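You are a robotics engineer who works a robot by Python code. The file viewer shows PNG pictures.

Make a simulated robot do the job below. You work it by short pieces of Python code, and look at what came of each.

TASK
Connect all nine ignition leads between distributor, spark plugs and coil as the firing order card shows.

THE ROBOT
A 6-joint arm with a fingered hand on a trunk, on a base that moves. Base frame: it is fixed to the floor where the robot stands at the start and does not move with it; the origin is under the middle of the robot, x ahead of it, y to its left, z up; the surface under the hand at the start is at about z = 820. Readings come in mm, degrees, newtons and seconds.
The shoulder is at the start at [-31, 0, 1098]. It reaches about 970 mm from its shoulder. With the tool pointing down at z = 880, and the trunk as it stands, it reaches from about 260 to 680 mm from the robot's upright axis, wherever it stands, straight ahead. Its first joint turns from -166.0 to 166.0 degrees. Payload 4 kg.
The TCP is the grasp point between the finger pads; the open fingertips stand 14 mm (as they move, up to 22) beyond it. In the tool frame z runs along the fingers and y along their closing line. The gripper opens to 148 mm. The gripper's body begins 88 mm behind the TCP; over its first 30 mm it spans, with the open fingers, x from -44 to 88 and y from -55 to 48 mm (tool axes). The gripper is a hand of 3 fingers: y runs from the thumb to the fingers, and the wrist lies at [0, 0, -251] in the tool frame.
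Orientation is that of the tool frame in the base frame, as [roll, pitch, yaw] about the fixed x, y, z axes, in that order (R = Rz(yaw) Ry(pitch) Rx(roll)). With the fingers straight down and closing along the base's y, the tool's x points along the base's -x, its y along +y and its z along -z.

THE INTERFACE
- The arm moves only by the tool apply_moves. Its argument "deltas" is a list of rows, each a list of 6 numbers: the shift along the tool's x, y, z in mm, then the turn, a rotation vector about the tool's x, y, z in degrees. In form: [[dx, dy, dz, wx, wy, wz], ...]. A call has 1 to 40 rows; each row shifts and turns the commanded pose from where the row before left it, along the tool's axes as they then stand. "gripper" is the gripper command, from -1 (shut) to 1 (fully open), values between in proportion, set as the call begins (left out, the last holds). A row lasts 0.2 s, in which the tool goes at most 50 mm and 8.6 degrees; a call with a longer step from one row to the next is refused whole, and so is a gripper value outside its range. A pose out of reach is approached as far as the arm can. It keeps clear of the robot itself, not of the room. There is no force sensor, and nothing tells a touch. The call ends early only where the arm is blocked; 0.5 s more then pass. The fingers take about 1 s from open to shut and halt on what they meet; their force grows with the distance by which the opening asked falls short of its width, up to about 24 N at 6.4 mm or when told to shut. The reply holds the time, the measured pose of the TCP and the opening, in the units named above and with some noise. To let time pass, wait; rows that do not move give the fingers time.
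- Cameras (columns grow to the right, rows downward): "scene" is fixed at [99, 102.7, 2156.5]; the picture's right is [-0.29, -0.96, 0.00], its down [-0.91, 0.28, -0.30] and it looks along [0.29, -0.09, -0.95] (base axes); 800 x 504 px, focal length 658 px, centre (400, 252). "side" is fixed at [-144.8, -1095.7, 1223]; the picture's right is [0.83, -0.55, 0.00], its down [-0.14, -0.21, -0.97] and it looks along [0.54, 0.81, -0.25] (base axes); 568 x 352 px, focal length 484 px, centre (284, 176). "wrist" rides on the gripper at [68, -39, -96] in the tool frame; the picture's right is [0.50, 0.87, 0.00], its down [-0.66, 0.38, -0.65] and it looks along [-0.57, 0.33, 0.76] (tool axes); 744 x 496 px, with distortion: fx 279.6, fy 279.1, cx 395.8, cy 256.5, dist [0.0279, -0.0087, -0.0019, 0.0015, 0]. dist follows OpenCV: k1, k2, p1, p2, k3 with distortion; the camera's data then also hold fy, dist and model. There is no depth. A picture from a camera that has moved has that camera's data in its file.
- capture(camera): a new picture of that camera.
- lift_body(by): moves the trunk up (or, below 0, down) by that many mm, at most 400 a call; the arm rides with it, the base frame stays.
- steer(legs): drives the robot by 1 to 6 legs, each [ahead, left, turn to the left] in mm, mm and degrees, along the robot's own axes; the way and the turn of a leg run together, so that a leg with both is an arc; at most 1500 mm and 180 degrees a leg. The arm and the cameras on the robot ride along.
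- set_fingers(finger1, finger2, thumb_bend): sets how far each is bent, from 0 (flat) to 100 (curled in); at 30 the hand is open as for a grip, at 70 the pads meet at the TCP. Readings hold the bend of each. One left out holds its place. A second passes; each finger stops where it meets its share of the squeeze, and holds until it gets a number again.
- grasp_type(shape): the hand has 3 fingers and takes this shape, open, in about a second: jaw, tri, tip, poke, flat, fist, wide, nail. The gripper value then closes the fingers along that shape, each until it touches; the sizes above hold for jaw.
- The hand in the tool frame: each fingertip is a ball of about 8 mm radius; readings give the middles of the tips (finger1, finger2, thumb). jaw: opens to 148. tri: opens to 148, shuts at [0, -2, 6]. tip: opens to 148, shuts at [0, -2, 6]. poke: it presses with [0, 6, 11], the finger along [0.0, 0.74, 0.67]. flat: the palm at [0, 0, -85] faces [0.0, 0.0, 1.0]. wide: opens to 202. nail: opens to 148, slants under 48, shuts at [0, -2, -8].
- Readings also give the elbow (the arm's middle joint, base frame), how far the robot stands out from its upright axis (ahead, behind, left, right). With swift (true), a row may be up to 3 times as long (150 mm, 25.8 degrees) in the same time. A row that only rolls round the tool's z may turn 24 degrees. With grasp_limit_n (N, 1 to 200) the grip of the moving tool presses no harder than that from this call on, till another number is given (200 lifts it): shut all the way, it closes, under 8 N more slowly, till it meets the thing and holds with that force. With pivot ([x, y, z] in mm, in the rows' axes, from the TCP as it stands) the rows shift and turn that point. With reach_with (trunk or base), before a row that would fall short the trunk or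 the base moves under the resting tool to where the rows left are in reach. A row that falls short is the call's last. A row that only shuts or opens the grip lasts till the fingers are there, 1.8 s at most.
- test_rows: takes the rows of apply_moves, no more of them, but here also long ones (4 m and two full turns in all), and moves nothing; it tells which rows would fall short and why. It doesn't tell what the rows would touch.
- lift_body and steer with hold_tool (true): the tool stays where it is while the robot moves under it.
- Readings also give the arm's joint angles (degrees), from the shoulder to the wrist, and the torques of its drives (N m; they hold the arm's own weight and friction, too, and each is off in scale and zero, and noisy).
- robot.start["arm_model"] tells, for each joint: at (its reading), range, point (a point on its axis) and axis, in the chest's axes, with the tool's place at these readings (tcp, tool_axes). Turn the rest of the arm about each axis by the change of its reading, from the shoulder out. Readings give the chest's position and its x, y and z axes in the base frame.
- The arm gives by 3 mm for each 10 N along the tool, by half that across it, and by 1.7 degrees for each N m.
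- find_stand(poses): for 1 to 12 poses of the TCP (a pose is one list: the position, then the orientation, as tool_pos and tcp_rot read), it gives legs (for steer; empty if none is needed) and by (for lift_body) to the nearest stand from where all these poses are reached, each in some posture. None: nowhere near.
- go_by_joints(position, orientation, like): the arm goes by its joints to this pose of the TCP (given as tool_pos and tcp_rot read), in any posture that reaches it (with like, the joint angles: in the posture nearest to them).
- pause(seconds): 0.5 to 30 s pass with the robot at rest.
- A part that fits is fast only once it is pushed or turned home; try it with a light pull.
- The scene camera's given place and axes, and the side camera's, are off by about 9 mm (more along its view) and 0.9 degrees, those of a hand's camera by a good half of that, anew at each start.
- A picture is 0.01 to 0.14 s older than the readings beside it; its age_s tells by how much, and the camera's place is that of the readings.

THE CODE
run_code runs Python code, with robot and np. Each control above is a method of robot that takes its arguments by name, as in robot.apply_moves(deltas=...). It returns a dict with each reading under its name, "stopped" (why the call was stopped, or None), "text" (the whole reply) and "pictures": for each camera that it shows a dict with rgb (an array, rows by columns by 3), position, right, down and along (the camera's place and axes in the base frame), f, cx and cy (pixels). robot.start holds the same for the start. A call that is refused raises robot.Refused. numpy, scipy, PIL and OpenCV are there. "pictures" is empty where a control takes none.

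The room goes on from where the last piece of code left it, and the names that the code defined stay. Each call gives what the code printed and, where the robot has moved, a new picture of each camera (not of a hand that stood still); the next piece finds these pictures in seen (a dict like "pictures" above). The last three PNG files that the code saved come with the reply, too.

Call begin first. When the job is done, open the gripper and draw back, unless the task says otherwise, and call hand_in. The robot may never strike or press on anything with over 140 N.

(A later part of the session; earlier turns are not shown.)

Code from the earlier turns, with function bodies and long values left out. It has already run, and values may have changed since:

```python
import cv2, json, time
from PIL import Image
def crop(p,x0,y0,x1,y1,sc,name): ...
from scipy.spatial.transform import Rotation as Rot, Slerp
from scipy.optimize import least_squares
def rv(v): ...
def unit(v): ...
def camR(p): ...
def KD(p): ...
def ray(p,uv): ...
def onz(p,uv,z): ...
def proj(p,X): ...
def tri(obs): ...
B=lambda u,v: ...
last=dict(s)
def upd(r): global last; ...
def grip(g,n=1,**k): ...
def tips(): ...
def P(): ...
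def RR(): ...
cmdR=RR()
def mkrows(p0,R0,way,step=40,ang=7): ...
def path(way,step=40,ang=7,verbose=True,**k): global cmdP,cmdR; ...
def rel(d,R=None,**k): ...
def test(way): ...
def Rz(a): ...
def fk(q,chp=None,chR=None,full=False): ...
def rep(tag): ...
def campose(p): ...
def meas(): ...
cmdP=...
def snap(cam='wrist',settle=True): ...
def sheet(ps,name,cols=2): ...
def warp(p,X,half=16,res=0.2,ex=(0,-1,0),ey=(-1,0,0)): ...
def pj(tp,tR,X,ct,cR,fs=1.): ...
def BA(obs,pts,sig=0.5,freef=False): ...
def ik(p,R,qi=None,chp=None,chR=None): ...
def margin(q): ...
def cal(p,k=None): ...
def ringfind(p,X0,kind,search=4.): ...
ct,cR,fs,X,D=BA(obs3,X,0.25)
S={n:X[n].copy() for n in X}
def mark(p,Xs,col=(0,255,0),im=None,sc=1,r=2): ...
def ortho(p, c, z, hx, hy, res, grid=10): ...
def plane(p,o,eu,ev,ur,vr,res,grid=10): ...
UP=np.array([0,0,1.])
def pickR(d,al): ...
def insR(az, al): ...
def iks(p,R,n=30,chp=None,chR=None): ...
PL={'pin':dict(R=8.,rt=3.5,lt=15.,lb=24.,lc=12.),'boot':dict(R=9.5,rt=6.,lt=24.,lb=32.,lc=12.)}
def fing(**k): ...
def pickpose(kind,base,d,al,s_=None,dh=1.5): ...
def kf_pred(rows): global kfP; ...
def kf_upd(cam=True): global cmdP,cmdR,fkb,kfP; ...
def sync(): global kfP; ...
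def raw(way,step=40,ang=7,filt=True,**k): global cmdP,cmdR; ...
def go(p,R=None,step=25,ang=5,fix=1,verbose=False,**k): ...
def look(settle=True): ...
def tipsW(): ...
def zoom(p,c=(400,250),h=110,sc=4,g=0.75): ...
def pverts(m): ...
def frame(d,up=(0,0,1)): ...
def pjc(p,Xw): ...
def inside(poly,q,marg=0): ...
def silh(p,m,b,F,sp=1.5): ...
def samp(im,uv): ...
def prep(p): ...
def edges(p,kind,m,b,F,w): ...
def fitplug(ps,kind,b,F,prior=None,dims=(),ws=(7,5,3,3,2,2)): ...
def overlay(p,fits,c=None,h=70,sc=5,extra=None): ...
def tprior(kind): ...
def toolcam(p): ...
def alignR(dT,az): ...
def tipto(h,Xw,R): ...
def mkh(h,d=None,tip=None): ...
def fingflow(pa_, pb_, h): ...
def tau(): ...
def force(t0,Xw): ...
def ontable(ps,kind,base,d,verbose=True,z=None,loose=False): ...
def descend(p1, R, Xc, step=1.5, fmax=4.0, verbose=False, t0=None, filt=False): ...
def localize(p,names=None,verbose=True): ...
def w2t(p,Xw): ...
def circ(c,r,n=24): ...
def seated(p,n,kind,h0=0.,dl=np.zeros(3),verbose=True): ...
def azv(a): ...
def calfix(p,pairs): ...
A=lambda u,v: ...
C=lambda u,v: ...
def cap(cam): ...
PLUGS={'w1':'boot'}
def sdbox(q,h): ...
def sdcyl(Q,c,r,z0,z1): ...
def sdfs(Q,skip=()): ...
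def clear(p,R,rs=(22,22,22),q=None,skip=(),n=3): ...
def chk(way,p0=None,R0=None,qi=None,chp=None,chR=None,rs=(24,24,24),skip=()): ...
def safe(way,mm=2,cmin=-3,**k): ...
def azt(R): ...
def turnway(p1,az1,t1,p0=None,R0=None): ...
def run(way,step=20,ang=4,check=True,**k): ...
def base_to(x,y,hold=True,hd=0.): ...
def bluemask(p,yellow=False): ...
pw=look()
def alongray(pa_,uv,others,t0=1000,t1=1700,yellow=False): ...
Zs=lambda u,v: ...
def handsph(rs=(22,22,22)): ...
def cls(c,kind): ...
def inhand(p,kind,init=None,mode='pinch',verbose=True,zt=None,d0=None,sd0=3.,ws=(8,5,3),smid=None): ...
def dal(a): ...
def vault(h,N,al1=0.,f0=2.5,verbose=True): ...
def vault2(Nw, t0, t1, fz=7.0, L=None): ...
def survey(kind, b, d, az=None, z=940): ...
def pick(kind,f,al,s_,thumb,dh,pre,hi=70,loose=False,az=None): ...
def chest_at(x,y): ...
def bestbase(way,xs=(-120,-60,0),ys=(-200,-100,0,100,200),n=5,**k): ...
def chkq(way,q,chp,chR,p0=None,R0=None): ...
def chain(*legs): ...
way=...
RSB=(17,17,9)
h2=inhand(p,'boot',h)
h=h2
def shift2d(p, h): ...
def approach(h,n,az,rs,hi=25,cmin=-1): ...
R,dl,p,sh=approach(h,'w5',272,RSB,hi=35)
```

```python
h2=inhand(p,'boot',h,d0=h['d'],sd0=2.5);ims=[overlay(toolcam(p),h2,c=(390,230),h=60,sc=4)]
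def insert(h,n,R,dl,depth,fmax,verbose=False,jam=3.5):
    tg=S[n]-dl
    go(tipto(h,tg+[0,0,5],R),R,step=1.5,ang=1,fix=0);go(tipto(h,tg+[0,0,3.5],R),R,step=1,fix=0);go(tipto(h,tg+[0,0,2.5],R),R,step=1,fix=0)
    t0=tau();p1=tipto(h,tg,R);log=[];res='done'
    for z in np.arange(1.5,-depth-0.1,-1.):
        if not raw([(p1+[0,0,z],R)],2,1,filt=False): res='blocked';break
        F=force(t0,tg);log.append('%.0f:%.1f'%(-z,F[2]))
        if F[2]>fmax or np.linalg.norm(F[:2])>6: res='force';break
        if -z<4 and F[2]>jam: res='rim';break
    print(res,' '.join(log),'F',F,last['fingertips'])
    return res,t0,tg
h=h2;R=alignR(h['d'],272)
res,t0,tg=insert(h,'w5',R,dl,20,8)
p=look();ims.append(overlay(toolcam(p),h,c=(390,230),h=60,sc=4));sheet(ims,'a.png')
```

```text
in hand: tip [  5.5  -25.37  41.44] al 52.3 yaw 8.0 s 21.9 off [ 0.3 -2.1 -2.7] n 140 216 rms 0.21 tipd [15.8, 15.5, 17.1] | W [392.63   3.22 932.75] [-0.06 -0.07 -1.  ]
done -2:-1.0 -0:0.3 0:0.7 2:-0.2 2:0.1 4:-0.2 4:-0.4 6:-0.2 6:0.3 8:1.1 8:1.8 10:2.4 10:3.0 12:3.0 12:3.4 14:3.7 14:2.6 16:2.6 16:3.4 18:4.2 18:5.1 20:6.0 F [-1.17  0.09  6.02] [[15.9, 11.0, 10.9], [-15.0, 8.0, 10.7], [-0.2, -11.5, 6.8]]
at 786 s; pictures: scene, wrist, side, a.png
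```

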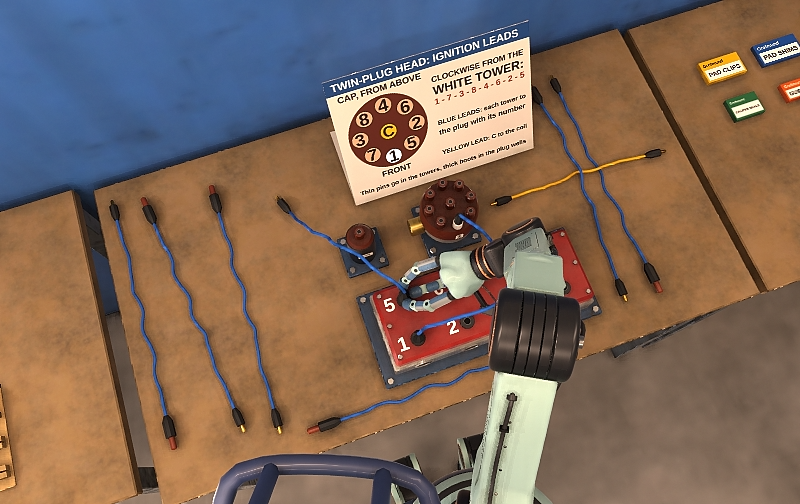

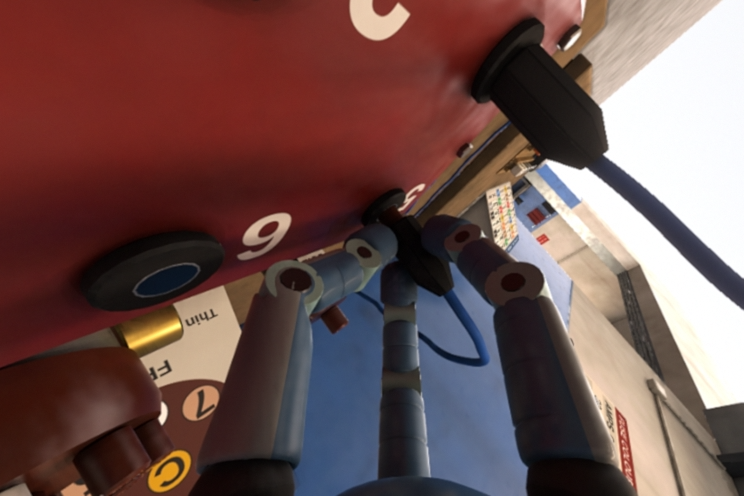

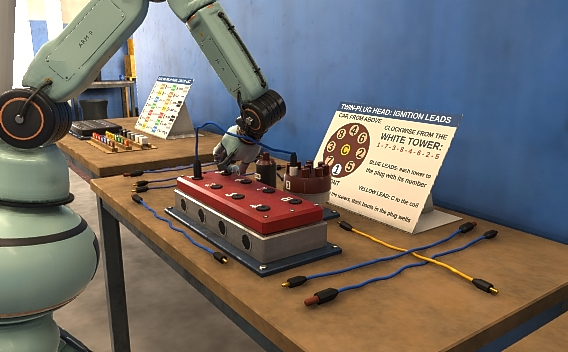

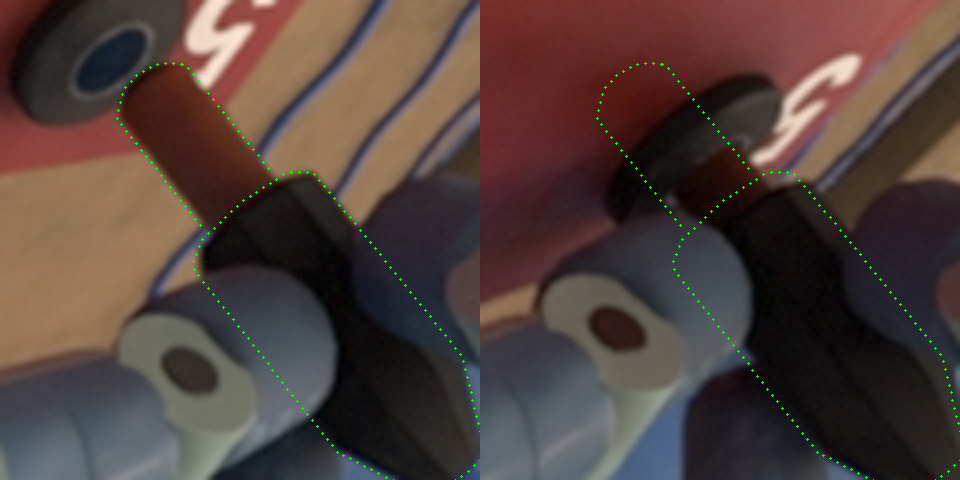

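```python
def tripush(n,kind,az,gap,s_=None,g_open=-0.45,fmax=16,ims=None):
    m=PL[kind];s_=m['lb']-7 if s_ is None else s_;Rv=insR(az,0);c=S[n]+[0,0,gap+s_+6]
    way=turnway(c,az,0);safe(way+[(c-[0,0,gap+3],Rv)],rs=(28,28,28),skip=('plug '+n,))
    for w in way: go(*w,step=3,ang=2,fix=0)
    go(c,Rv,fix=1);p=look();dl=localize(p,verbose=False);f=seated(p,n,kind,gap,dl)
    if ims is not None: ims.append(overlay(p,f,c=(400,240),h=55,sc=4))
    g2=f['b'][2]-(S[n]-dl)[2]
    if f['n']<50 or abs(g2-gap)>7: raise RuntimeError('plug not as expected')
    c=S[n]-dl+[0,0,g2+s_+6];go(c+[0,0,1],Rv,step=1.5,fix=0);go(c,Rv,step=1,fix=0)
    t0=tau();grip(-1,1);log=[];p0=cmdP.copy()
    for z in np.arange(1,g2+14,1.):
        if not raw([(p0-[0,0,z],Rv)],2,1,filt=False): break
        F=force(t0,S[n]);log.append('%.0f:%.1f'%(z,F[2]))
        if F[2]>fmax: break
    print(' '.join(log),last['fingertips'])
    raw([(cmdP+[0,0,6],None)],1.5,1,filt=False);grip(g_open,2);sync()
    go(cmdP+[0,0,22],None,step=4,fix=1);p=look();dl=localize(p,verbose=False);f=seated(p,n,kind,0,dl)
    if ims is not None: ims.append(overlay(p,f,c=(400,240),h=55,sc=4))
    PLUGS[n]=kind
    return f
raw([(cmdP+[0,0,3],None)],1.5,1,filt=False);fing(finger1=59,finger2=59,thumb_bend=63);sync()
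go(cmdP+[0,0,6],None,step=2,fix=0);grip(-0.45,2)
ims=[];f=tripush('w5','boot',238,8,ims=ims);sheet(ims,'a.png')
```

```text
bend [59.0, 59.0, 63.0] tips [[24.9, 14.0, 6.9], [-24.1, 14.0, 5.7], [-0.6, -20.7, 6.1]]
w5 gap 5.4 dir [-0.15  0.   -0.99] 78 174
1:0.2 2:2.1 3:3.2 4:5.7 5:5.5 6:5.8 7:7.6 8:8.4 9:11.1 10:10.0 11:8.9 12:8.4 13:8.9 14:8.6 15:8.7 16:8.4 17:11.9 18:10.0 19:13.2 [[13.1, 8.0, 5.2], [-12.3, 6.7, 5.4], [0.7, -13.3, 4.3]]
w5 gap -0.0 dir [ 0.01 -0.   -1.  ] 69 144
at 815 s; pictures: scene, wrist, side, a.png
```

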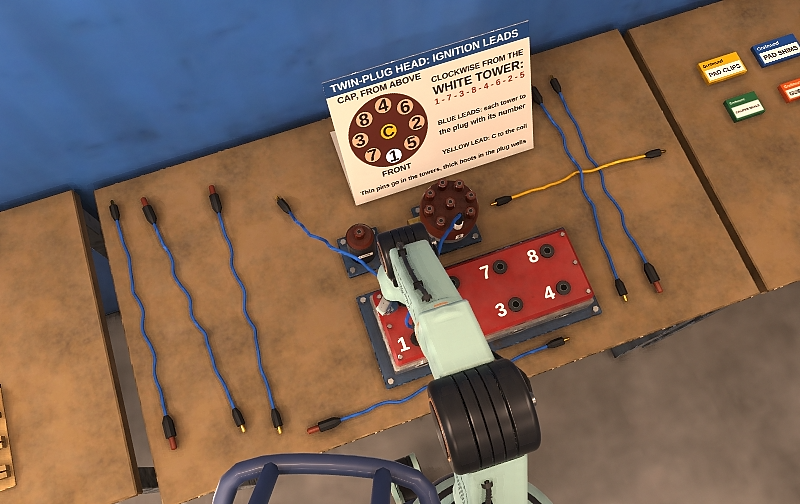

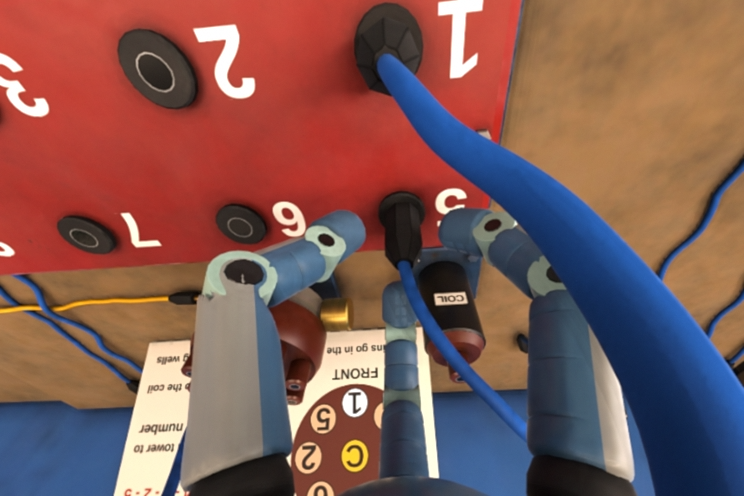

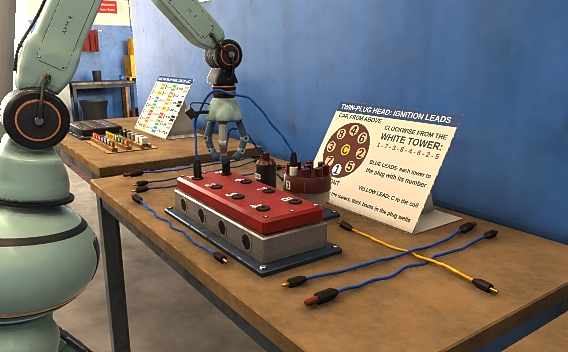

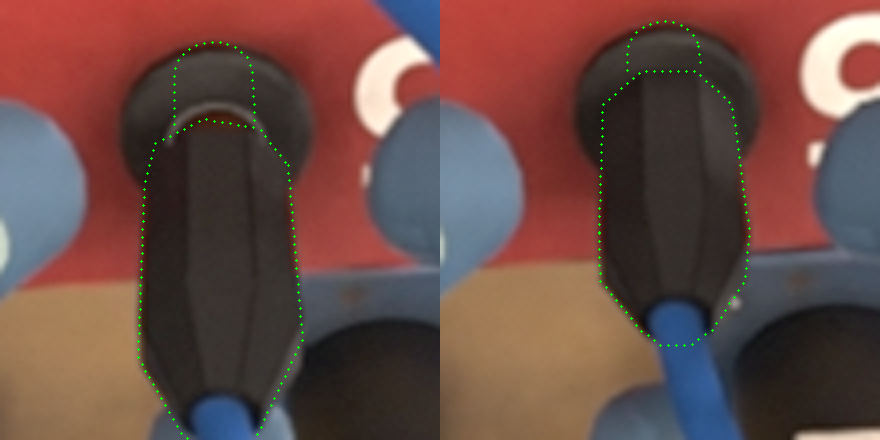

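```python
pd=cap('side');ps=cap('scene');crop(pd,165,55,315,195,6,'a.png');crop(ps,350,195,490,355,5,'b.png');print(cmdP,azt(cmdR),cmdP+cmdR@ct)
```

```text
[394.01   4.69 969.72] (np.float64(237.75107855846883), np.float64(0.06957252098521426)) [ 303.69    4.73 1068.44]
at 815 s; pictures: a.png, b.png
```

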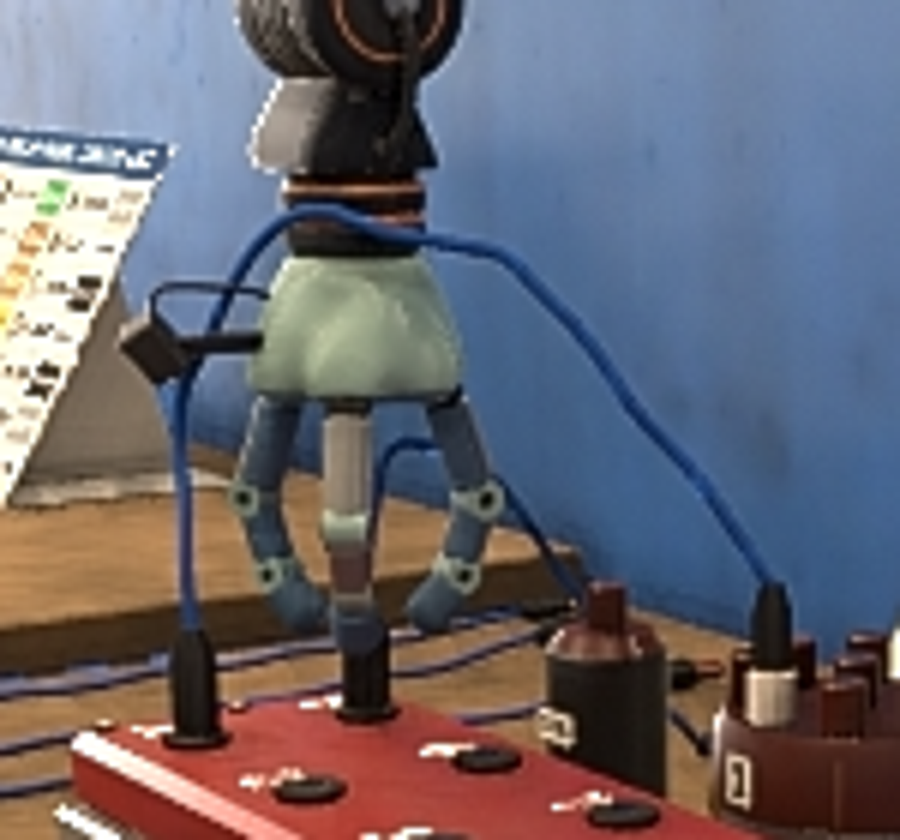

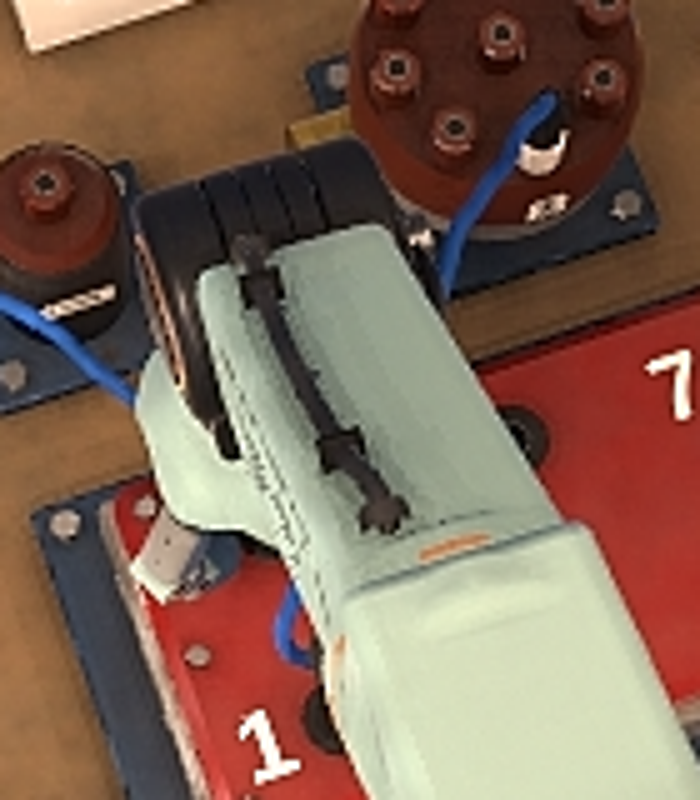

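```python
def gentle(way,step=6,ang=2.5,fmax=5.,seg=18,verbose=True):
    # move in short pieces; stop when the wrist joints feel more than the hand's own weight
    out=[]
    for p1,R1 in way:
        p0,R0=cmdP.copy(),cmdR.copy();p1=np.array(p1,float);R1=R0 if R1 is None else R1;w=Rot.from_matrix(R1@R0.T).as_rotvec()
        n=max(1,int(np.ceil(max(np.linalg.norm(p1-p0)/seg,np.degrees(np.linalg.norm(w))/10))))
        for i in range(1,n+1):
            go(p0+(p1-p0)*i/n,Rot.from_rotvec(w*i/n).as_matrix()@R0,step=step,ang=ang,fix=0)
            r=resid();out.append(round(r,1))
            if r>fmax: print('felt',out);return False
    if verbose: print('felt',out)
    return True
GS=[]
def gfeat(q):
    pp_,Rt,o,a=fk(q,full=True);g=np.array([0,0,-1.]);w=pp_-251*Rt[:,2];F=[]
    for j in (2,3,4,5):
        F.append([1,np.cross(w-o[j],g)@a[j]/1000]+[np.cross(Rt[:,k],g)@a[j] for k in range(3)])
    return np.array(F)
def gsample(): GS.append((gfeat(last['joint angles']),tau()[2:]))
def resid():
    # rough outside force (N) from the two big wrist joints, against a fitted hand weight
    F=gfeat(last['joint angles']);t=tau()[2:]
    e=[t[1]-(0.15-1.2*F[1,4]),t[2]-(-1.2*F[2,4])]
    return float(np.hypot(*e)/0.2)
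print(gfeat(last['joint angles']),tau())
for q_,t_ in [([-13.7,52.7,0,81.8,8,93.2,8.1],[.26,.99]),([30.2,31.5,0,112.1,66.3,83.1,-172.6],[.62,1.07]),([-2.3,15.4,0,107.2,-56.3,47.3,115.3],[-.38,.23]),([-2.3,-8.1,0,112,-.4,67.3,-87.5],[.12,.01]),([29.5,12,0,127.3,55.2,60,-170.1],[.58,.66])]: print(gfeat(q_)[1:3,4],t_)
```

```text
[[ 1.    0.27 -0.84  0.54 -0.  ]
 [ 1.    0.   -0.38 -0.59 -0.  ]
 [ 1.    0.   -0.84  0.54 -0.  ]
 [ 1.    0.   -0.    0.01  0.  ]] [  0.06 -11.01  -4.02   0.13   0.05  -0.05]
[-0.12 -0.83] [0.26, 0.99]
[-0.4  -0.84] [0.62, 1.07]
[ 0.46 -0.2 ] [-0.38, 0.23]
[ 0. -0.] [0.12, 0.01]
[-0.35 -0.54] [0.58, 0.66]
at 815 s; pictures: none, as the robot has not moved
```

```python
def resid():
    F=gfeat(last['joint angles']);t=tau()[2:]
    e=[t[1]-(0.14-1.2*F[1,4]),t[2]-(-1.2*F[2,4])];e4=t[0]-(-14.8*F[0,1]-1.2*F[0,4])
    return float(np.hypot(np.hypot(*e)/0.2,max(0,abs(e4)-0.6)/0.35))
print(resid())
way=chain((cmdP+[0,0,28],None),(cmdP+[5,8,32],275,0),(cmdP+[45,60,55],280,0),(cmdP+[70,110,90],280,0))
safe(way,rs=(28,28,28));print(gentle(way,fmax=4))
crop(cap('side'),165,45,335,195,5,'a.png')
```

```text
0.23117708138535906
felt [0.8, 0.6, 0.3, 0.5, 0.6, 0.8, 0.4, 0.5, 0.2, 3.8, 11.1]
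False
at 827 s; pictures: scene, wrist, side, a.png
```

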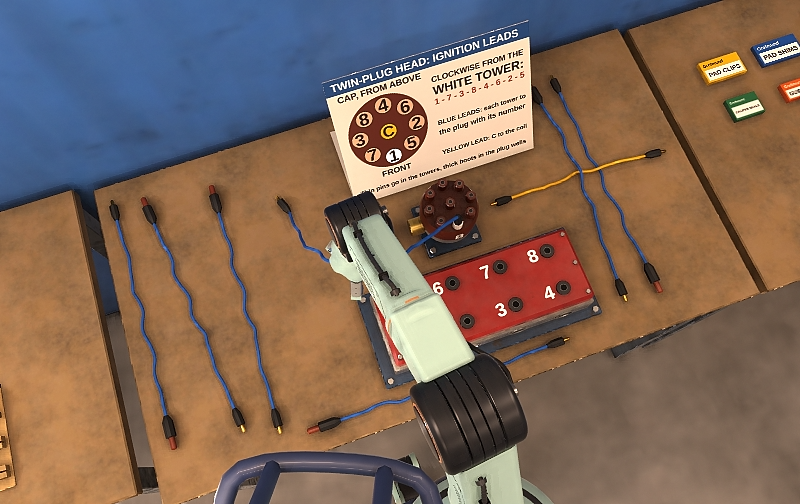

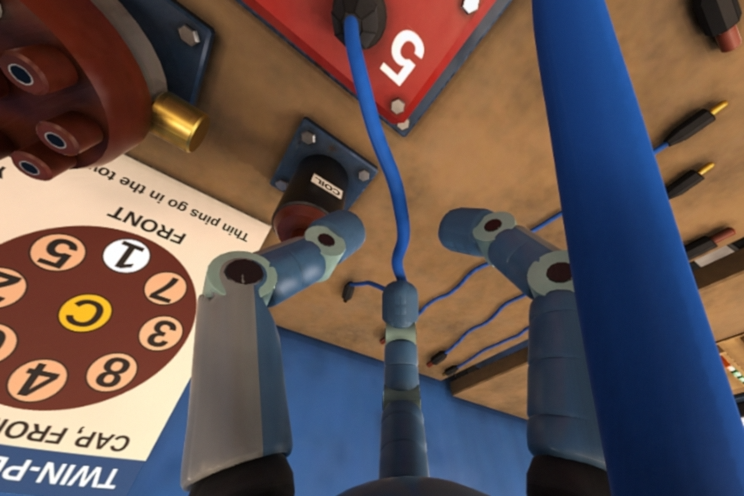

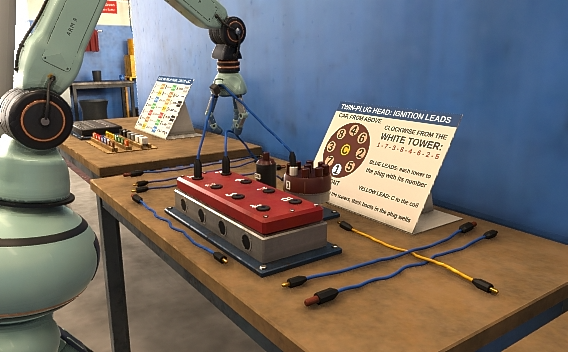

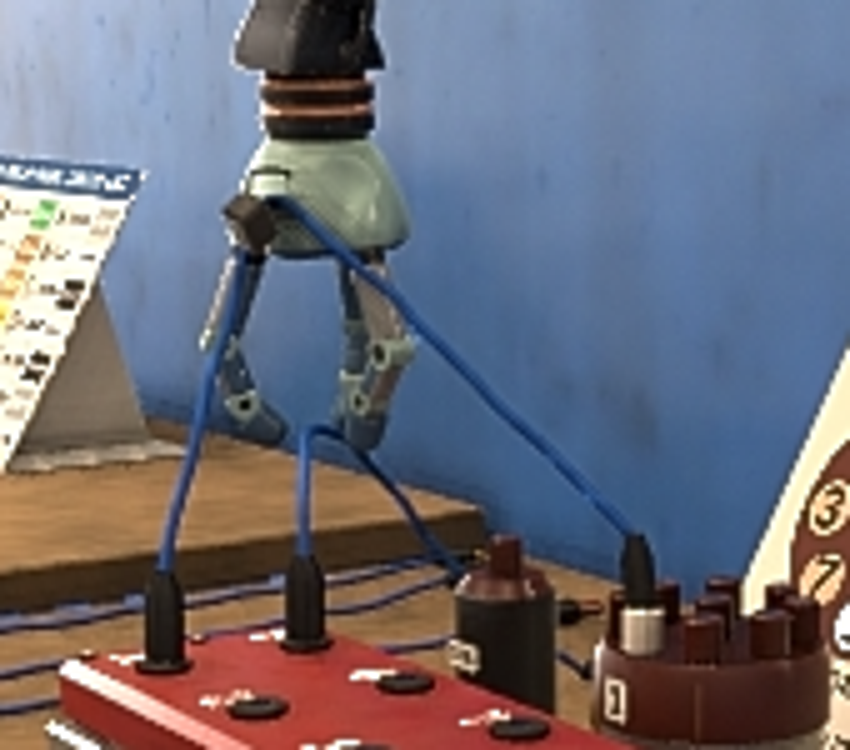

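```python
def lean(R,c,L): return rv(np.cross(UP,azv(c))*L)@R
go(cmdP+[-5,-10,-25],None,step=5,fix=0);print(resid(),cmdP)
R1=lean(insR(300,0),242,22);R2=lean(insR(310,0),252,45)
way=[([460,100,1010],R1),([475,135,1005],R2)]
print(chk(way,rs=(28,28,28)))
safe(way,rs=(28,28,28));print(gentle(way,fmax=3,seg=10))
crop(cap('side'),165,45,335,195,5,'a.png')
```

```text
1.186195294865808 [ 440.15   67.64 1008.73]
{'q': [5.0, 17.0, 0.0, 113.0, 64.0, 51.0, -182.0], 'margin': -10.2, 'err': 0.0, 'jump': 14.1, 'clear': [(21.7, 'plug w5', 'cam'), (60.3, 'coil', 'finger'), (69.0, 'head', 'cam')]}
Traceback (most recent call last):
  File "code90", line 7, in <module>
    safe(way,rs=(28,28,28));print(gentle(way,fmax=3,seg=10))
    ~~~~^^^^^^^^^^^^^^^^^^^
  File "code54", line 53, in safe
    if c['margin']<mm or c['err']>1 or c['jump']>35 or c['clear'][0][0]<cmin: raise RuntimeError('unsafe '+str(c))
                                                                              ^^^^^^^^^^^^^^^^^^^^^^^^^^^^^^^^^^^^
RuntimeError: unsafe {'q': [5.0, 17.0, 0.0, 113.0, 64.0, 51.0, -182.0], 'margin': -10.2, 'err': 0.0, 'jump': 14.1, 'clear': [(21.7, 'plug w5', 'cam'), (60.3, 'coil', 'finger'), (69.0, 'head', 'cam')]}
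at 828 s; pictures: scene, wrist, side
```

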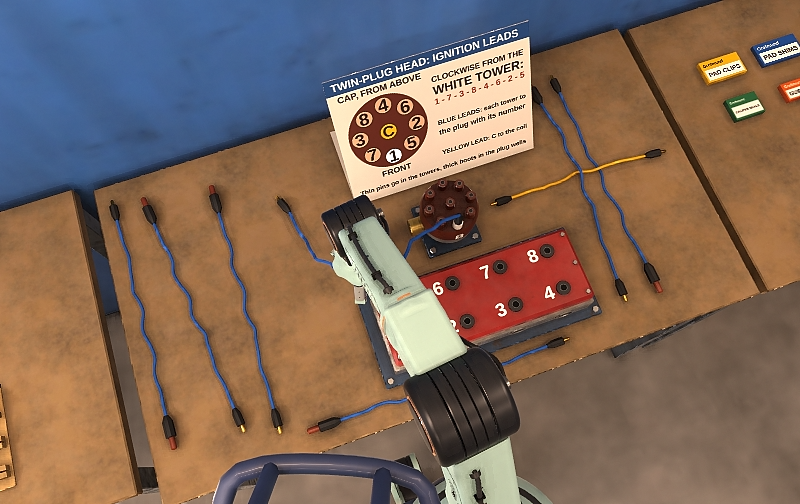

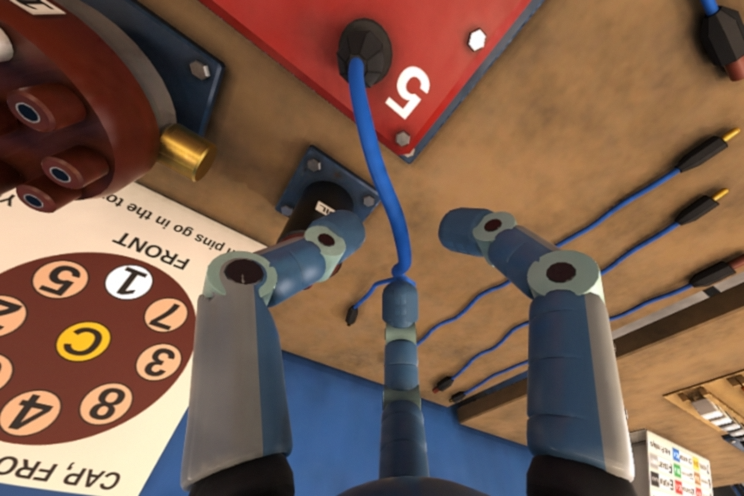

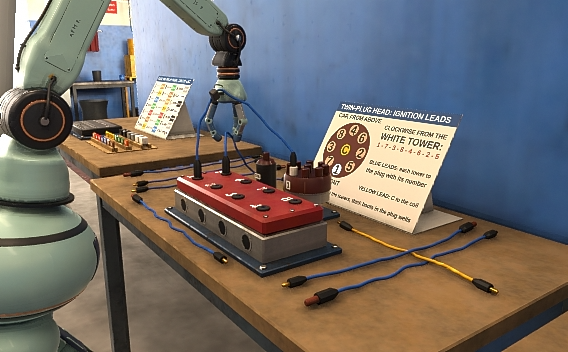

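```python
for a_ in (285,292):
    R1=lean(insR(a_,0),a_-58,22);R2=lean(insR(a_,0),a_-58,45)
    way=[([455,85,1015],R1),([480,110,1025],R2)];c=chk(way,rs=(28,28,28));print(c)
    if c['margin']>3: good=(way,a_)
way,a_=good;safe(way,rs=(28,28,28));print(gentle(way,fmax=3,seg=10));print(cmdP+cmdR@ct)
crop(cap('side'),165,45,335,195,5,'a.png')
```

```text
{'q': [3.0, 8.0, 0.0, 124.0, 81.0, 34.0, -177.0], 'margin': -4.7, 'err': 0.0, 'jump': 19.1, 'clear': [(31.8, 'plug w5', 'cam'), (58.9, 'plug w1', 'cam'), (69.4, 'coil', 'finger')]}
{'q': [5.0, 10.0, 0.0, 121.0, 74.0, 40.0, -177.0], 'margin': -5.0, 'err': 0.0, 'jump': 15.9, 'clear': [(31.4, 'plug w5', 'cam'), (68.2, 'coil', 'finger'), (69.1, 'plug w1', 'cam')]}
Traceback (most recent call last):
  File "code91", line 6, in <module>
    way,a_=good;safe(way,rs=(28,28,28));print(gentle(way,fmax=3,seg=10));print(cmdP+cmdR@ct)
           ^^^^
NameError: name 'good' is not defined
at 828 s; pictures: none, as the robot has not moved
```

```python
a_=285;R1=lean(insR(a_,0),a_-55,22);R2=lean(insR(a_,0),a_-55,45)
way=[([455,85,1015],R1),([480,110,1025],R2)]
bb=bestbase(way,xs=(-100,-50),ys=(-50,0,100));print(bb)
if bb[0][0]>4:
    base_to(bb[0][1],bb[0][2]);print(resid())
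    safe(way,rs=(28,28,28));print(gentle(way,fmax=3,seg=10));print(cmdP+cmdR@ct)
    crop(cap('side'),165,45,335,195,5,'a.png')
```

```text
[(13, -100, -50, [-3.0, 20.0, 0.0, 103.0, 69.0, 33.0, -157.0]), (11, -100, 0, [3.0, 20.0, 0.0, 103.0, 68.0, 38.0, -161.0]), (7, -100, 100, [15.0, 23.0, 0.0, 100.0, 64.0, 48.0, -165.0]), (4, -50, 0, [3.0, 14.0, 0.0, 113.0, 73.0, 37.0, -168.0]), (3, -50, -50, [-3.0, 14.0, 0.0, 114.0, 75.0, 32.0, -165.0])]
base [-102.4, -53.7, 0.2] None []
0.5691888784966594
felt [0.7, 0.4, 0.7, 1.1, 0.6, 0.8, 0.5]
True
[ 389.5    11.28 1028.96]
at 839 s; pictures: scene, wrist, side, a.png
```

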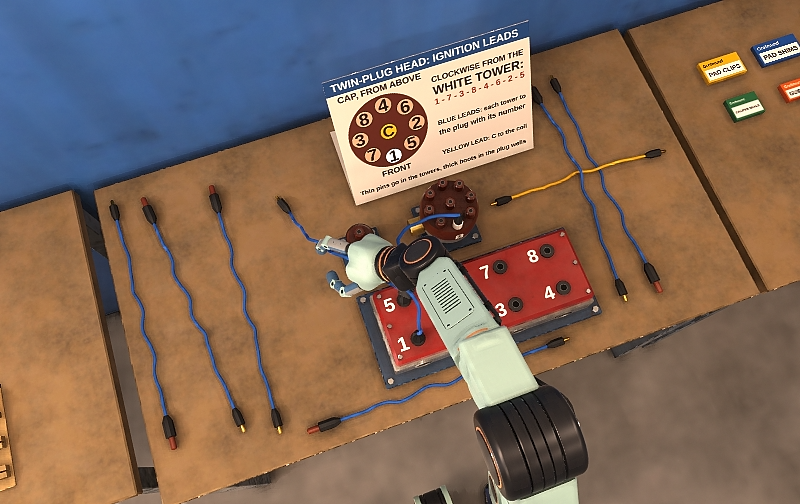

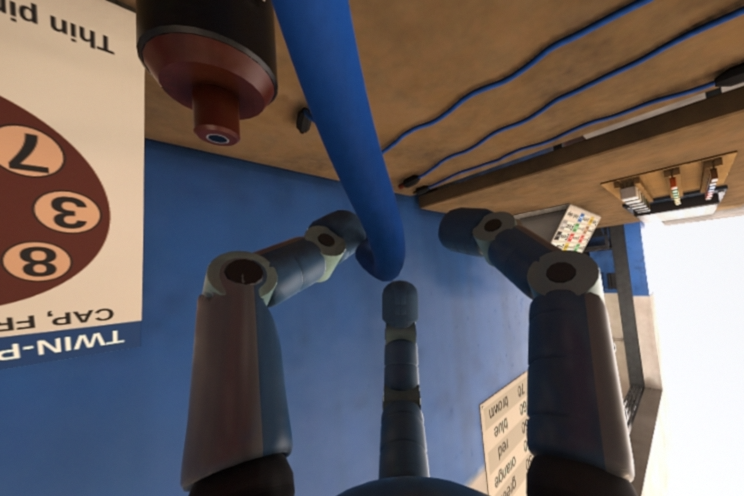

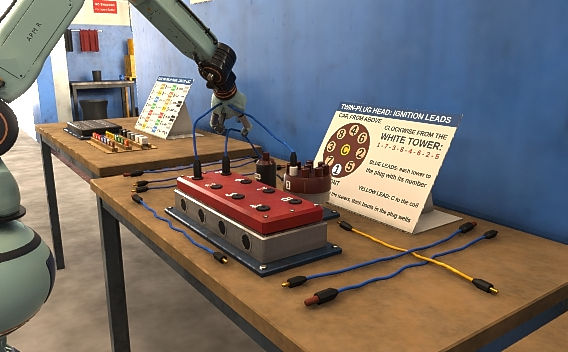

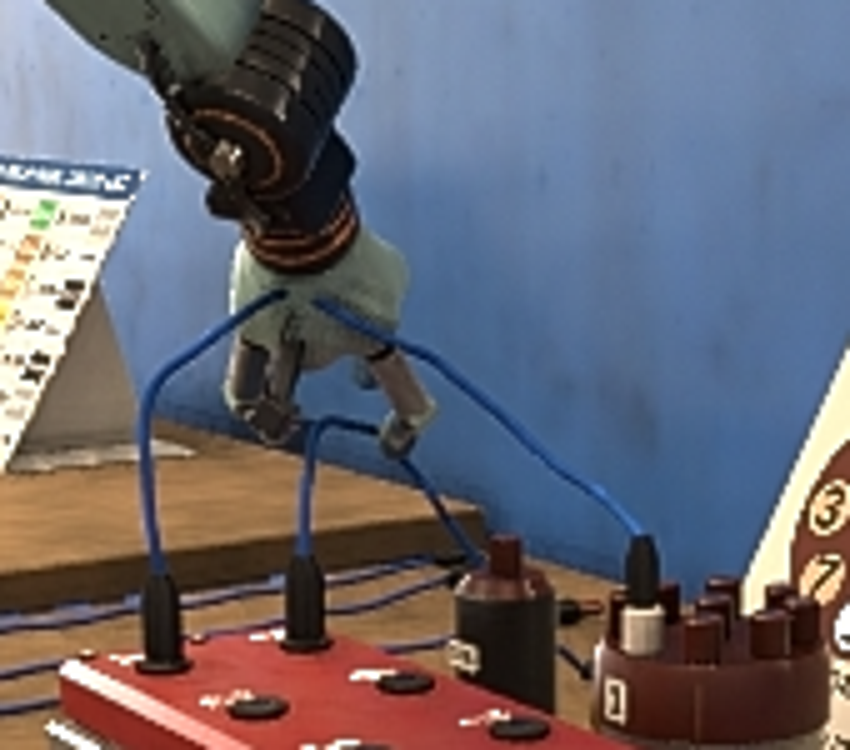

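```python
way=[(cmdP+[35,70,-5],None),(cmdP+[40,150,-5],None)]
safe(way,rs=(28,28,28));print(gentle(way,fmax=3,seg=12))
crop(cap('side'),145,45,335,195,5,'a.png')
```

```text
felt [0.8, 0.6, 0.5, 0.5, 0.5, 0.6, 0.9, 0.7, 0.5, 0.3, 0.5, 0.5, 0.3, 0.4]
True
at 850 s; pictures: scene, wrist, side, a.png
```

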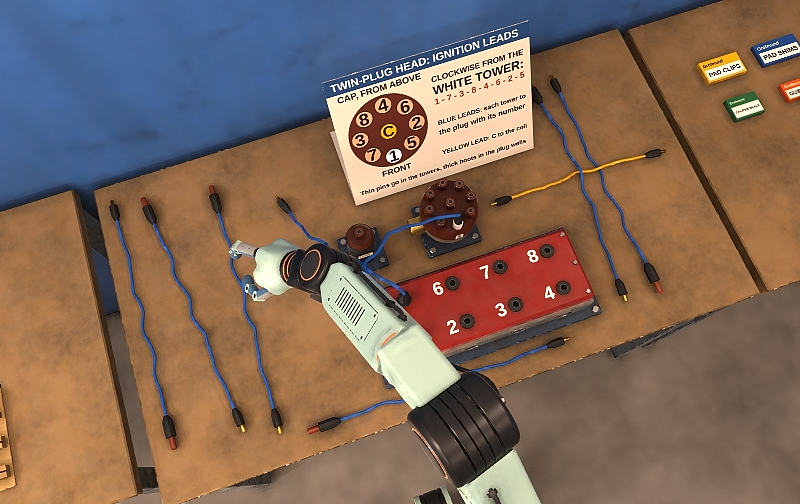

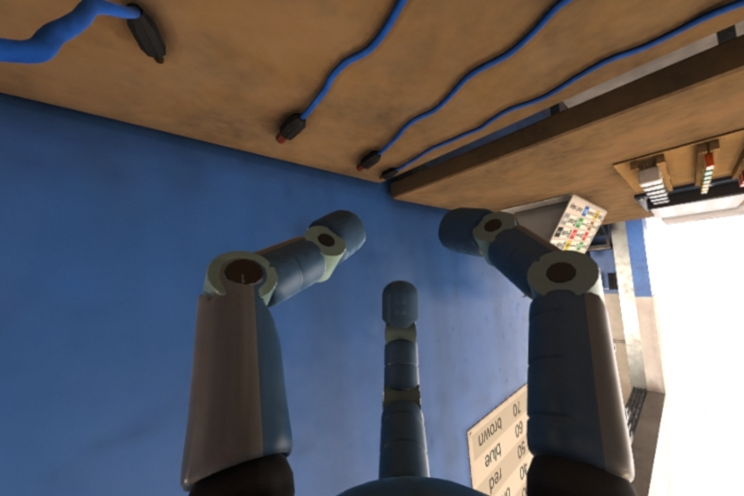

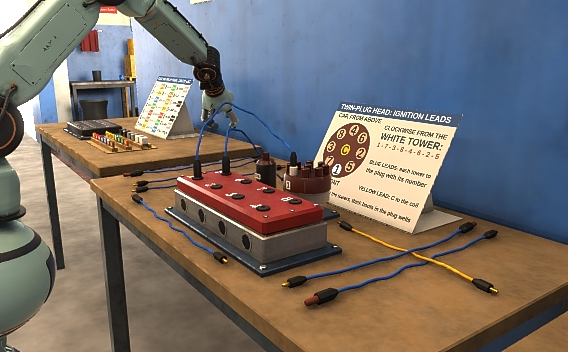

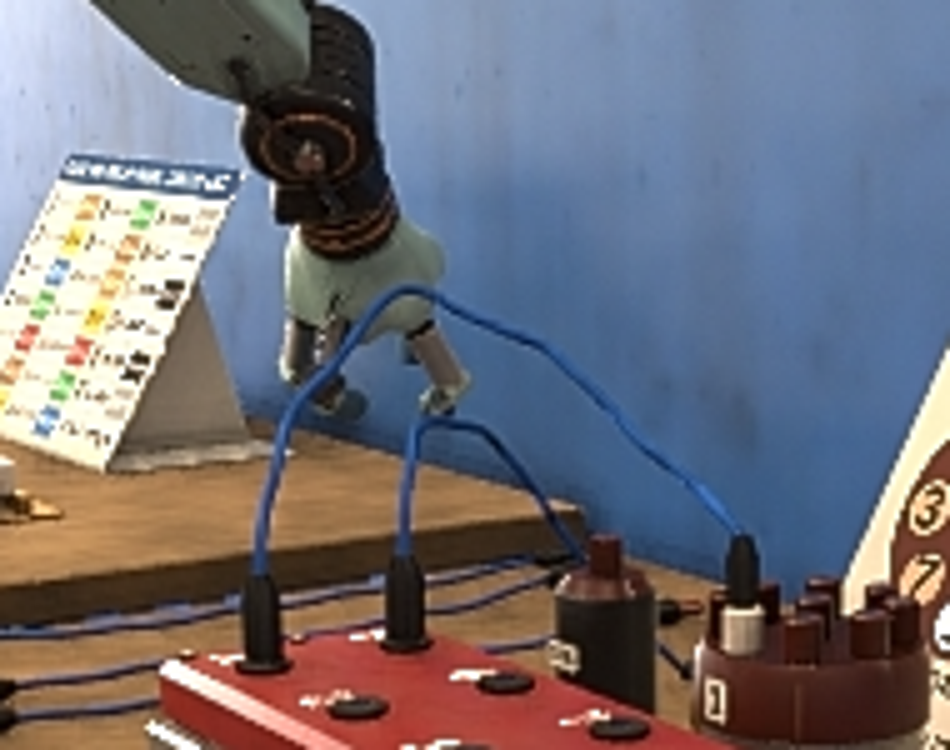

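```python
run(chain(([470,330,1080],240,10),([400,400,1120],170,0)),rs=(28,28,28))
ps=cap('scene');pd=cap('side');pw=look()
def grid(im,x0,y0,sc,stepx=20):
    im=im.copy()
    for x in range((x0//stepx+1)*stepx,x0+im.shape[1]//sc,stepx):
        u=int((x-x0+.5)*sc);cv2.line(im,(u,0),(u,8),(255,255,255),1);cv2.putText(im,str(x),(u-12,20),0,0.4,(255,255,255),1,cv2.LINE_AA)
    for y in range((y0//stepx+1)*stepx,y0+im.shape[0]//sc,stepx):
        v=int((y-y0+.5)*sc);cv2.line(im,(0,v),(8,v),(255,255,255),1);cv2.putText(im,str(y),(10,v+4),0,0.4,(255,255,255),1,cv2.LINE_AA)
    return im
def views(name='a.png',sc=4):
    a=cap('scene');b=cap('side')
    A_=grid(cv2.resize(a['rgb'][170:370,320:600],None,fx=3,fy=3,interpolation=cv2.INTER_CUBIC),320,170,3)
    B_=grid(cv2.resize(b['rgb'][75:225,170:350],None,fx=4,fy=4,interpolation=cv2.INTER_CUBIC),170,75,4)
    Image.fromarray(np.hstack([A_,B_])).save(name);return a,b
ps,pd=views()
for q in [(200,138),(208,119),(219,106),(229,103),(240,110),(253,116),(267,130),(283,144)]: print(q,alongray(pd,q,[ps,pw],1050,1400))
```

```text
Traceback (most recent call last):
  File "code94", line 2, in <module>
    run(chain(([470,330,1080],240,10),([400,400,1120],170,0)),rs=(28,28,28))
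    ~~~^^^^^^^^^^^^^^^^^^^^^^^^^^^^^^^^^^^^^^^^^^^^^^^^^^^^^^^^^^^^^^^^^^^^^
  File "code56", line 11, in run
    if check: c=safe(way,**k)
                ~~~~^^^^^^^^^
  File "code54", line 53, in safe
    if c['margin']<mm or c['err']>1 or c['jump']>35 or c['clear'][0][0]<cmin: raise RuntimeError('unsafe '+str(c))
                                                                              ^^^^^^^^^^^^^^^^^^^^^^^^^^^^^^^^^^^^
RuntimeError: unsafe {'q': [-43.0, 52.0, 0.0, 21.0, -6.0, 100.0, 52.0], 'margin': 15.5, 'err': 20.8, 'jump': 21.3, 'clear': [(136.8, 'head', 'cam'), (146.2, 'coil', 'finger'), (146.9, 'plug w5', 'cam')]}
at 850 s; pictures: none, as the robot has not moved
```

```python
run(chain(([440,290,1070],240,10),([300,330,1100],170,0)),rs=(28,28,28))
pw=look()
def grid(im,x0,y0,sc,stepx=20):
    im=im.copy()
    for x in range((x0//stepx+1)*stepx,x0+im.shape[1]//sc,stepx):
        u=int((x-x0+.5)*sc);cv2.line(im,(u,0),(u,8),(255,255,255),1);cv2.putText(im,str(x),(u-12,20),0,0.4,(255,255,255),1,cv2.LINE_AA)
    for y in range((y0//stepx+1)*stepx,y0+im.shape[0]//sc,stepx):
        v=int((y-y0+.5)*sc);cv2.line(im,(0,v),(8,v),(255,255,255),1);cv2.putText(im,str(y),(10,v+4),0,0.4,(255,255,255),1,cv2.LINE_AA)
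    return im
def views(name='a.png'):
    a=cap('scene');b=cap('side')
    A_=grid(cv2.resize(a['rgb'][170:370,340:600],None,fx=3,fy=3,interpolation=cv2.INTER_CUBIC),340,170,3)
    B_=grid(cv2.resize(b['rgb'][75:225,180:350],None,fx=4,fy=4,interpolation=cv2.INTER_CUBIC),180,75,4)
    Image.fromarray(np.hstack([A_,B_])).save(name);return a,b
ps,pd=views()
for q in [(200,138),(208,119),(219,106),(229,103),(240,110),(253,116),(267,130),(283,144)]: print(q,alongray(pd,q,[ps],1050,1400))
```

```text
(200, 138) [([336.0, 20.0, 1018.0], 0.5)]
(208, 119) [([368.0, 39.0, 1061.0], 0.62)]
(219, 106) [([403.0, 46.0, 1092.0], 0.65), ([410.0, 60.0, 1090.0], 0.76)]
(229, 103) [([438.0, 59.0, 1096.0], 0.82), ([450.0, 83.0, 1094.0], 0.85)]
(240, 110) [([456.0, 32.0, 1079.0], 0.81), ([506.0, 126.0, 1067.0], 0.55), ([507.0, 128.0, 1067.0], 0.55)]
(253, 116) [([483.0, 11.0, 1064.0], 0.64)]
(267, 130) [([500.0, -30.0, 1031.0], 0.58)]
(283, 144) [([510.0, -91.0, 1003.0], 0.66)]
at 860 s; pictures: scene, wrist, side, a.png
```

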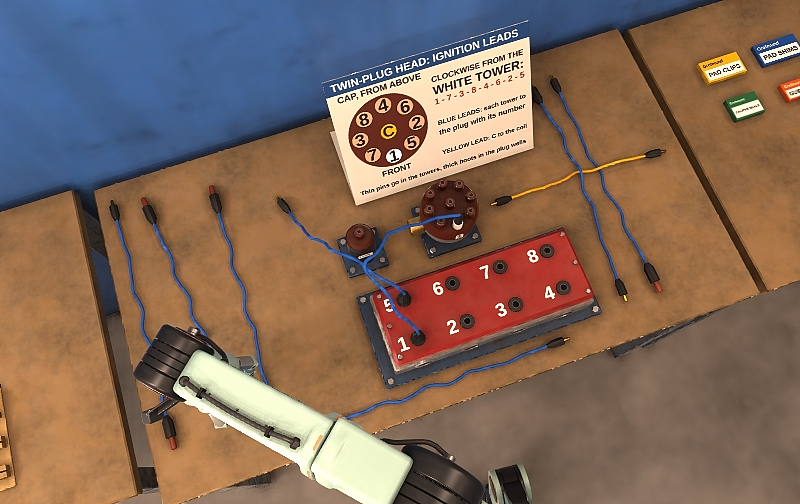

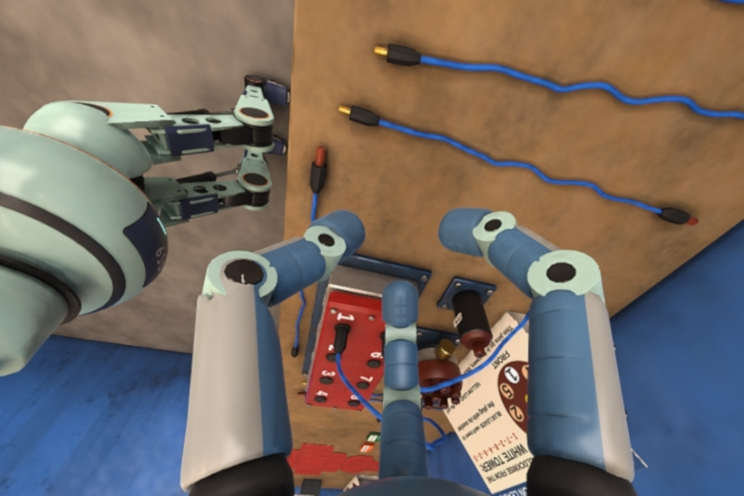

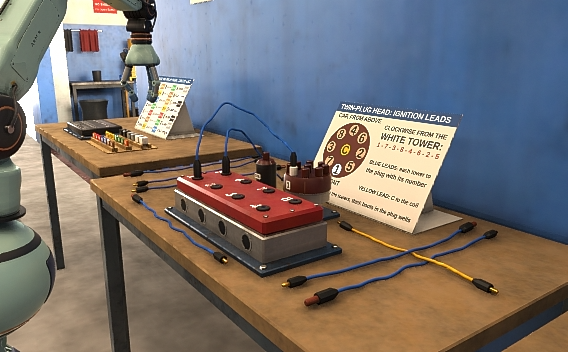

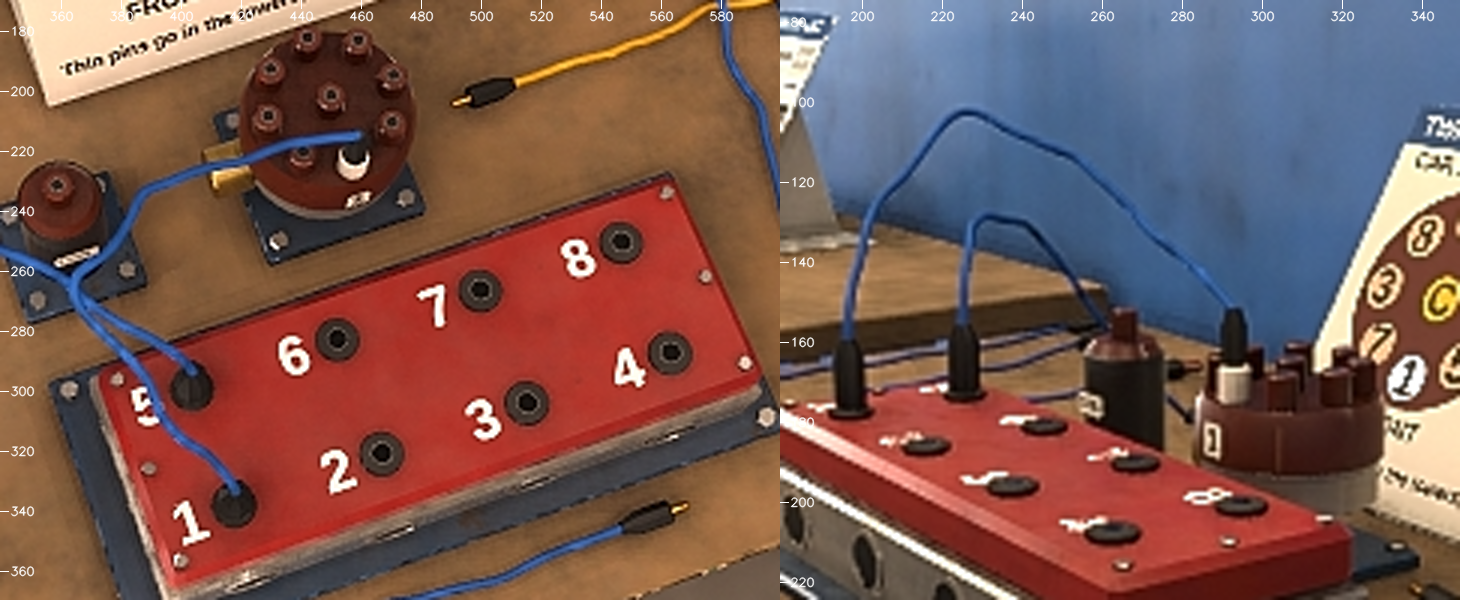

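```python
base_to(0,0)
fing(finger1=56,finger2=56,thumb_bend=100)
Xc=np.array([491,-8,1049.]);Rc=insR(112,-15);cT=np.array([0,5,8.])
run(chain(([400,200,1170],130,0),(Xc-Rc@cT+[0,0,100],112,-15)),rs=(32,32,-1))
run([(Xc-Rc@cT+[0,0,45],Rc)],step=10,rs=(32,32,-1));go(cmdP,None,fix=1);pw=look();pd=cap('side')
for q in [(253,116),(257,119.5),(261,123),(267,130)]: print(q,alongray(pd,q,[pw],1150,1400))
Image.fromarray(mark(pw,Xc,r=4)).save('a.png');crop(pd,180,55,340,185,5,'b.png')
```

```text
base [3.6, 1.7, 0.0] None []
bend [56.0, 56.0, 100.0] tips [[28.9, 17.1, 6.1], [-29.3, 16.5, 5.6], [0.6, 26.6, -32.1]]
(253, 116) [([455.0, -37.0, 1071.0], 0.52), ([480.0, 7.0, 1065.0], 0.98)]
(257, 119.5) [([485.0, -6.0, 1057.0], 0.97)]
(261, 123) [([489.0, -19.0, 1049.0], 0.98)]
(267, 130) [([493.0, -42.0, 1033.0], 0.98), ([503.0, -25.0, 1030.0], 0.61)]
at 873 s; pictures: scene, wrist, side, a.png, b.png
```

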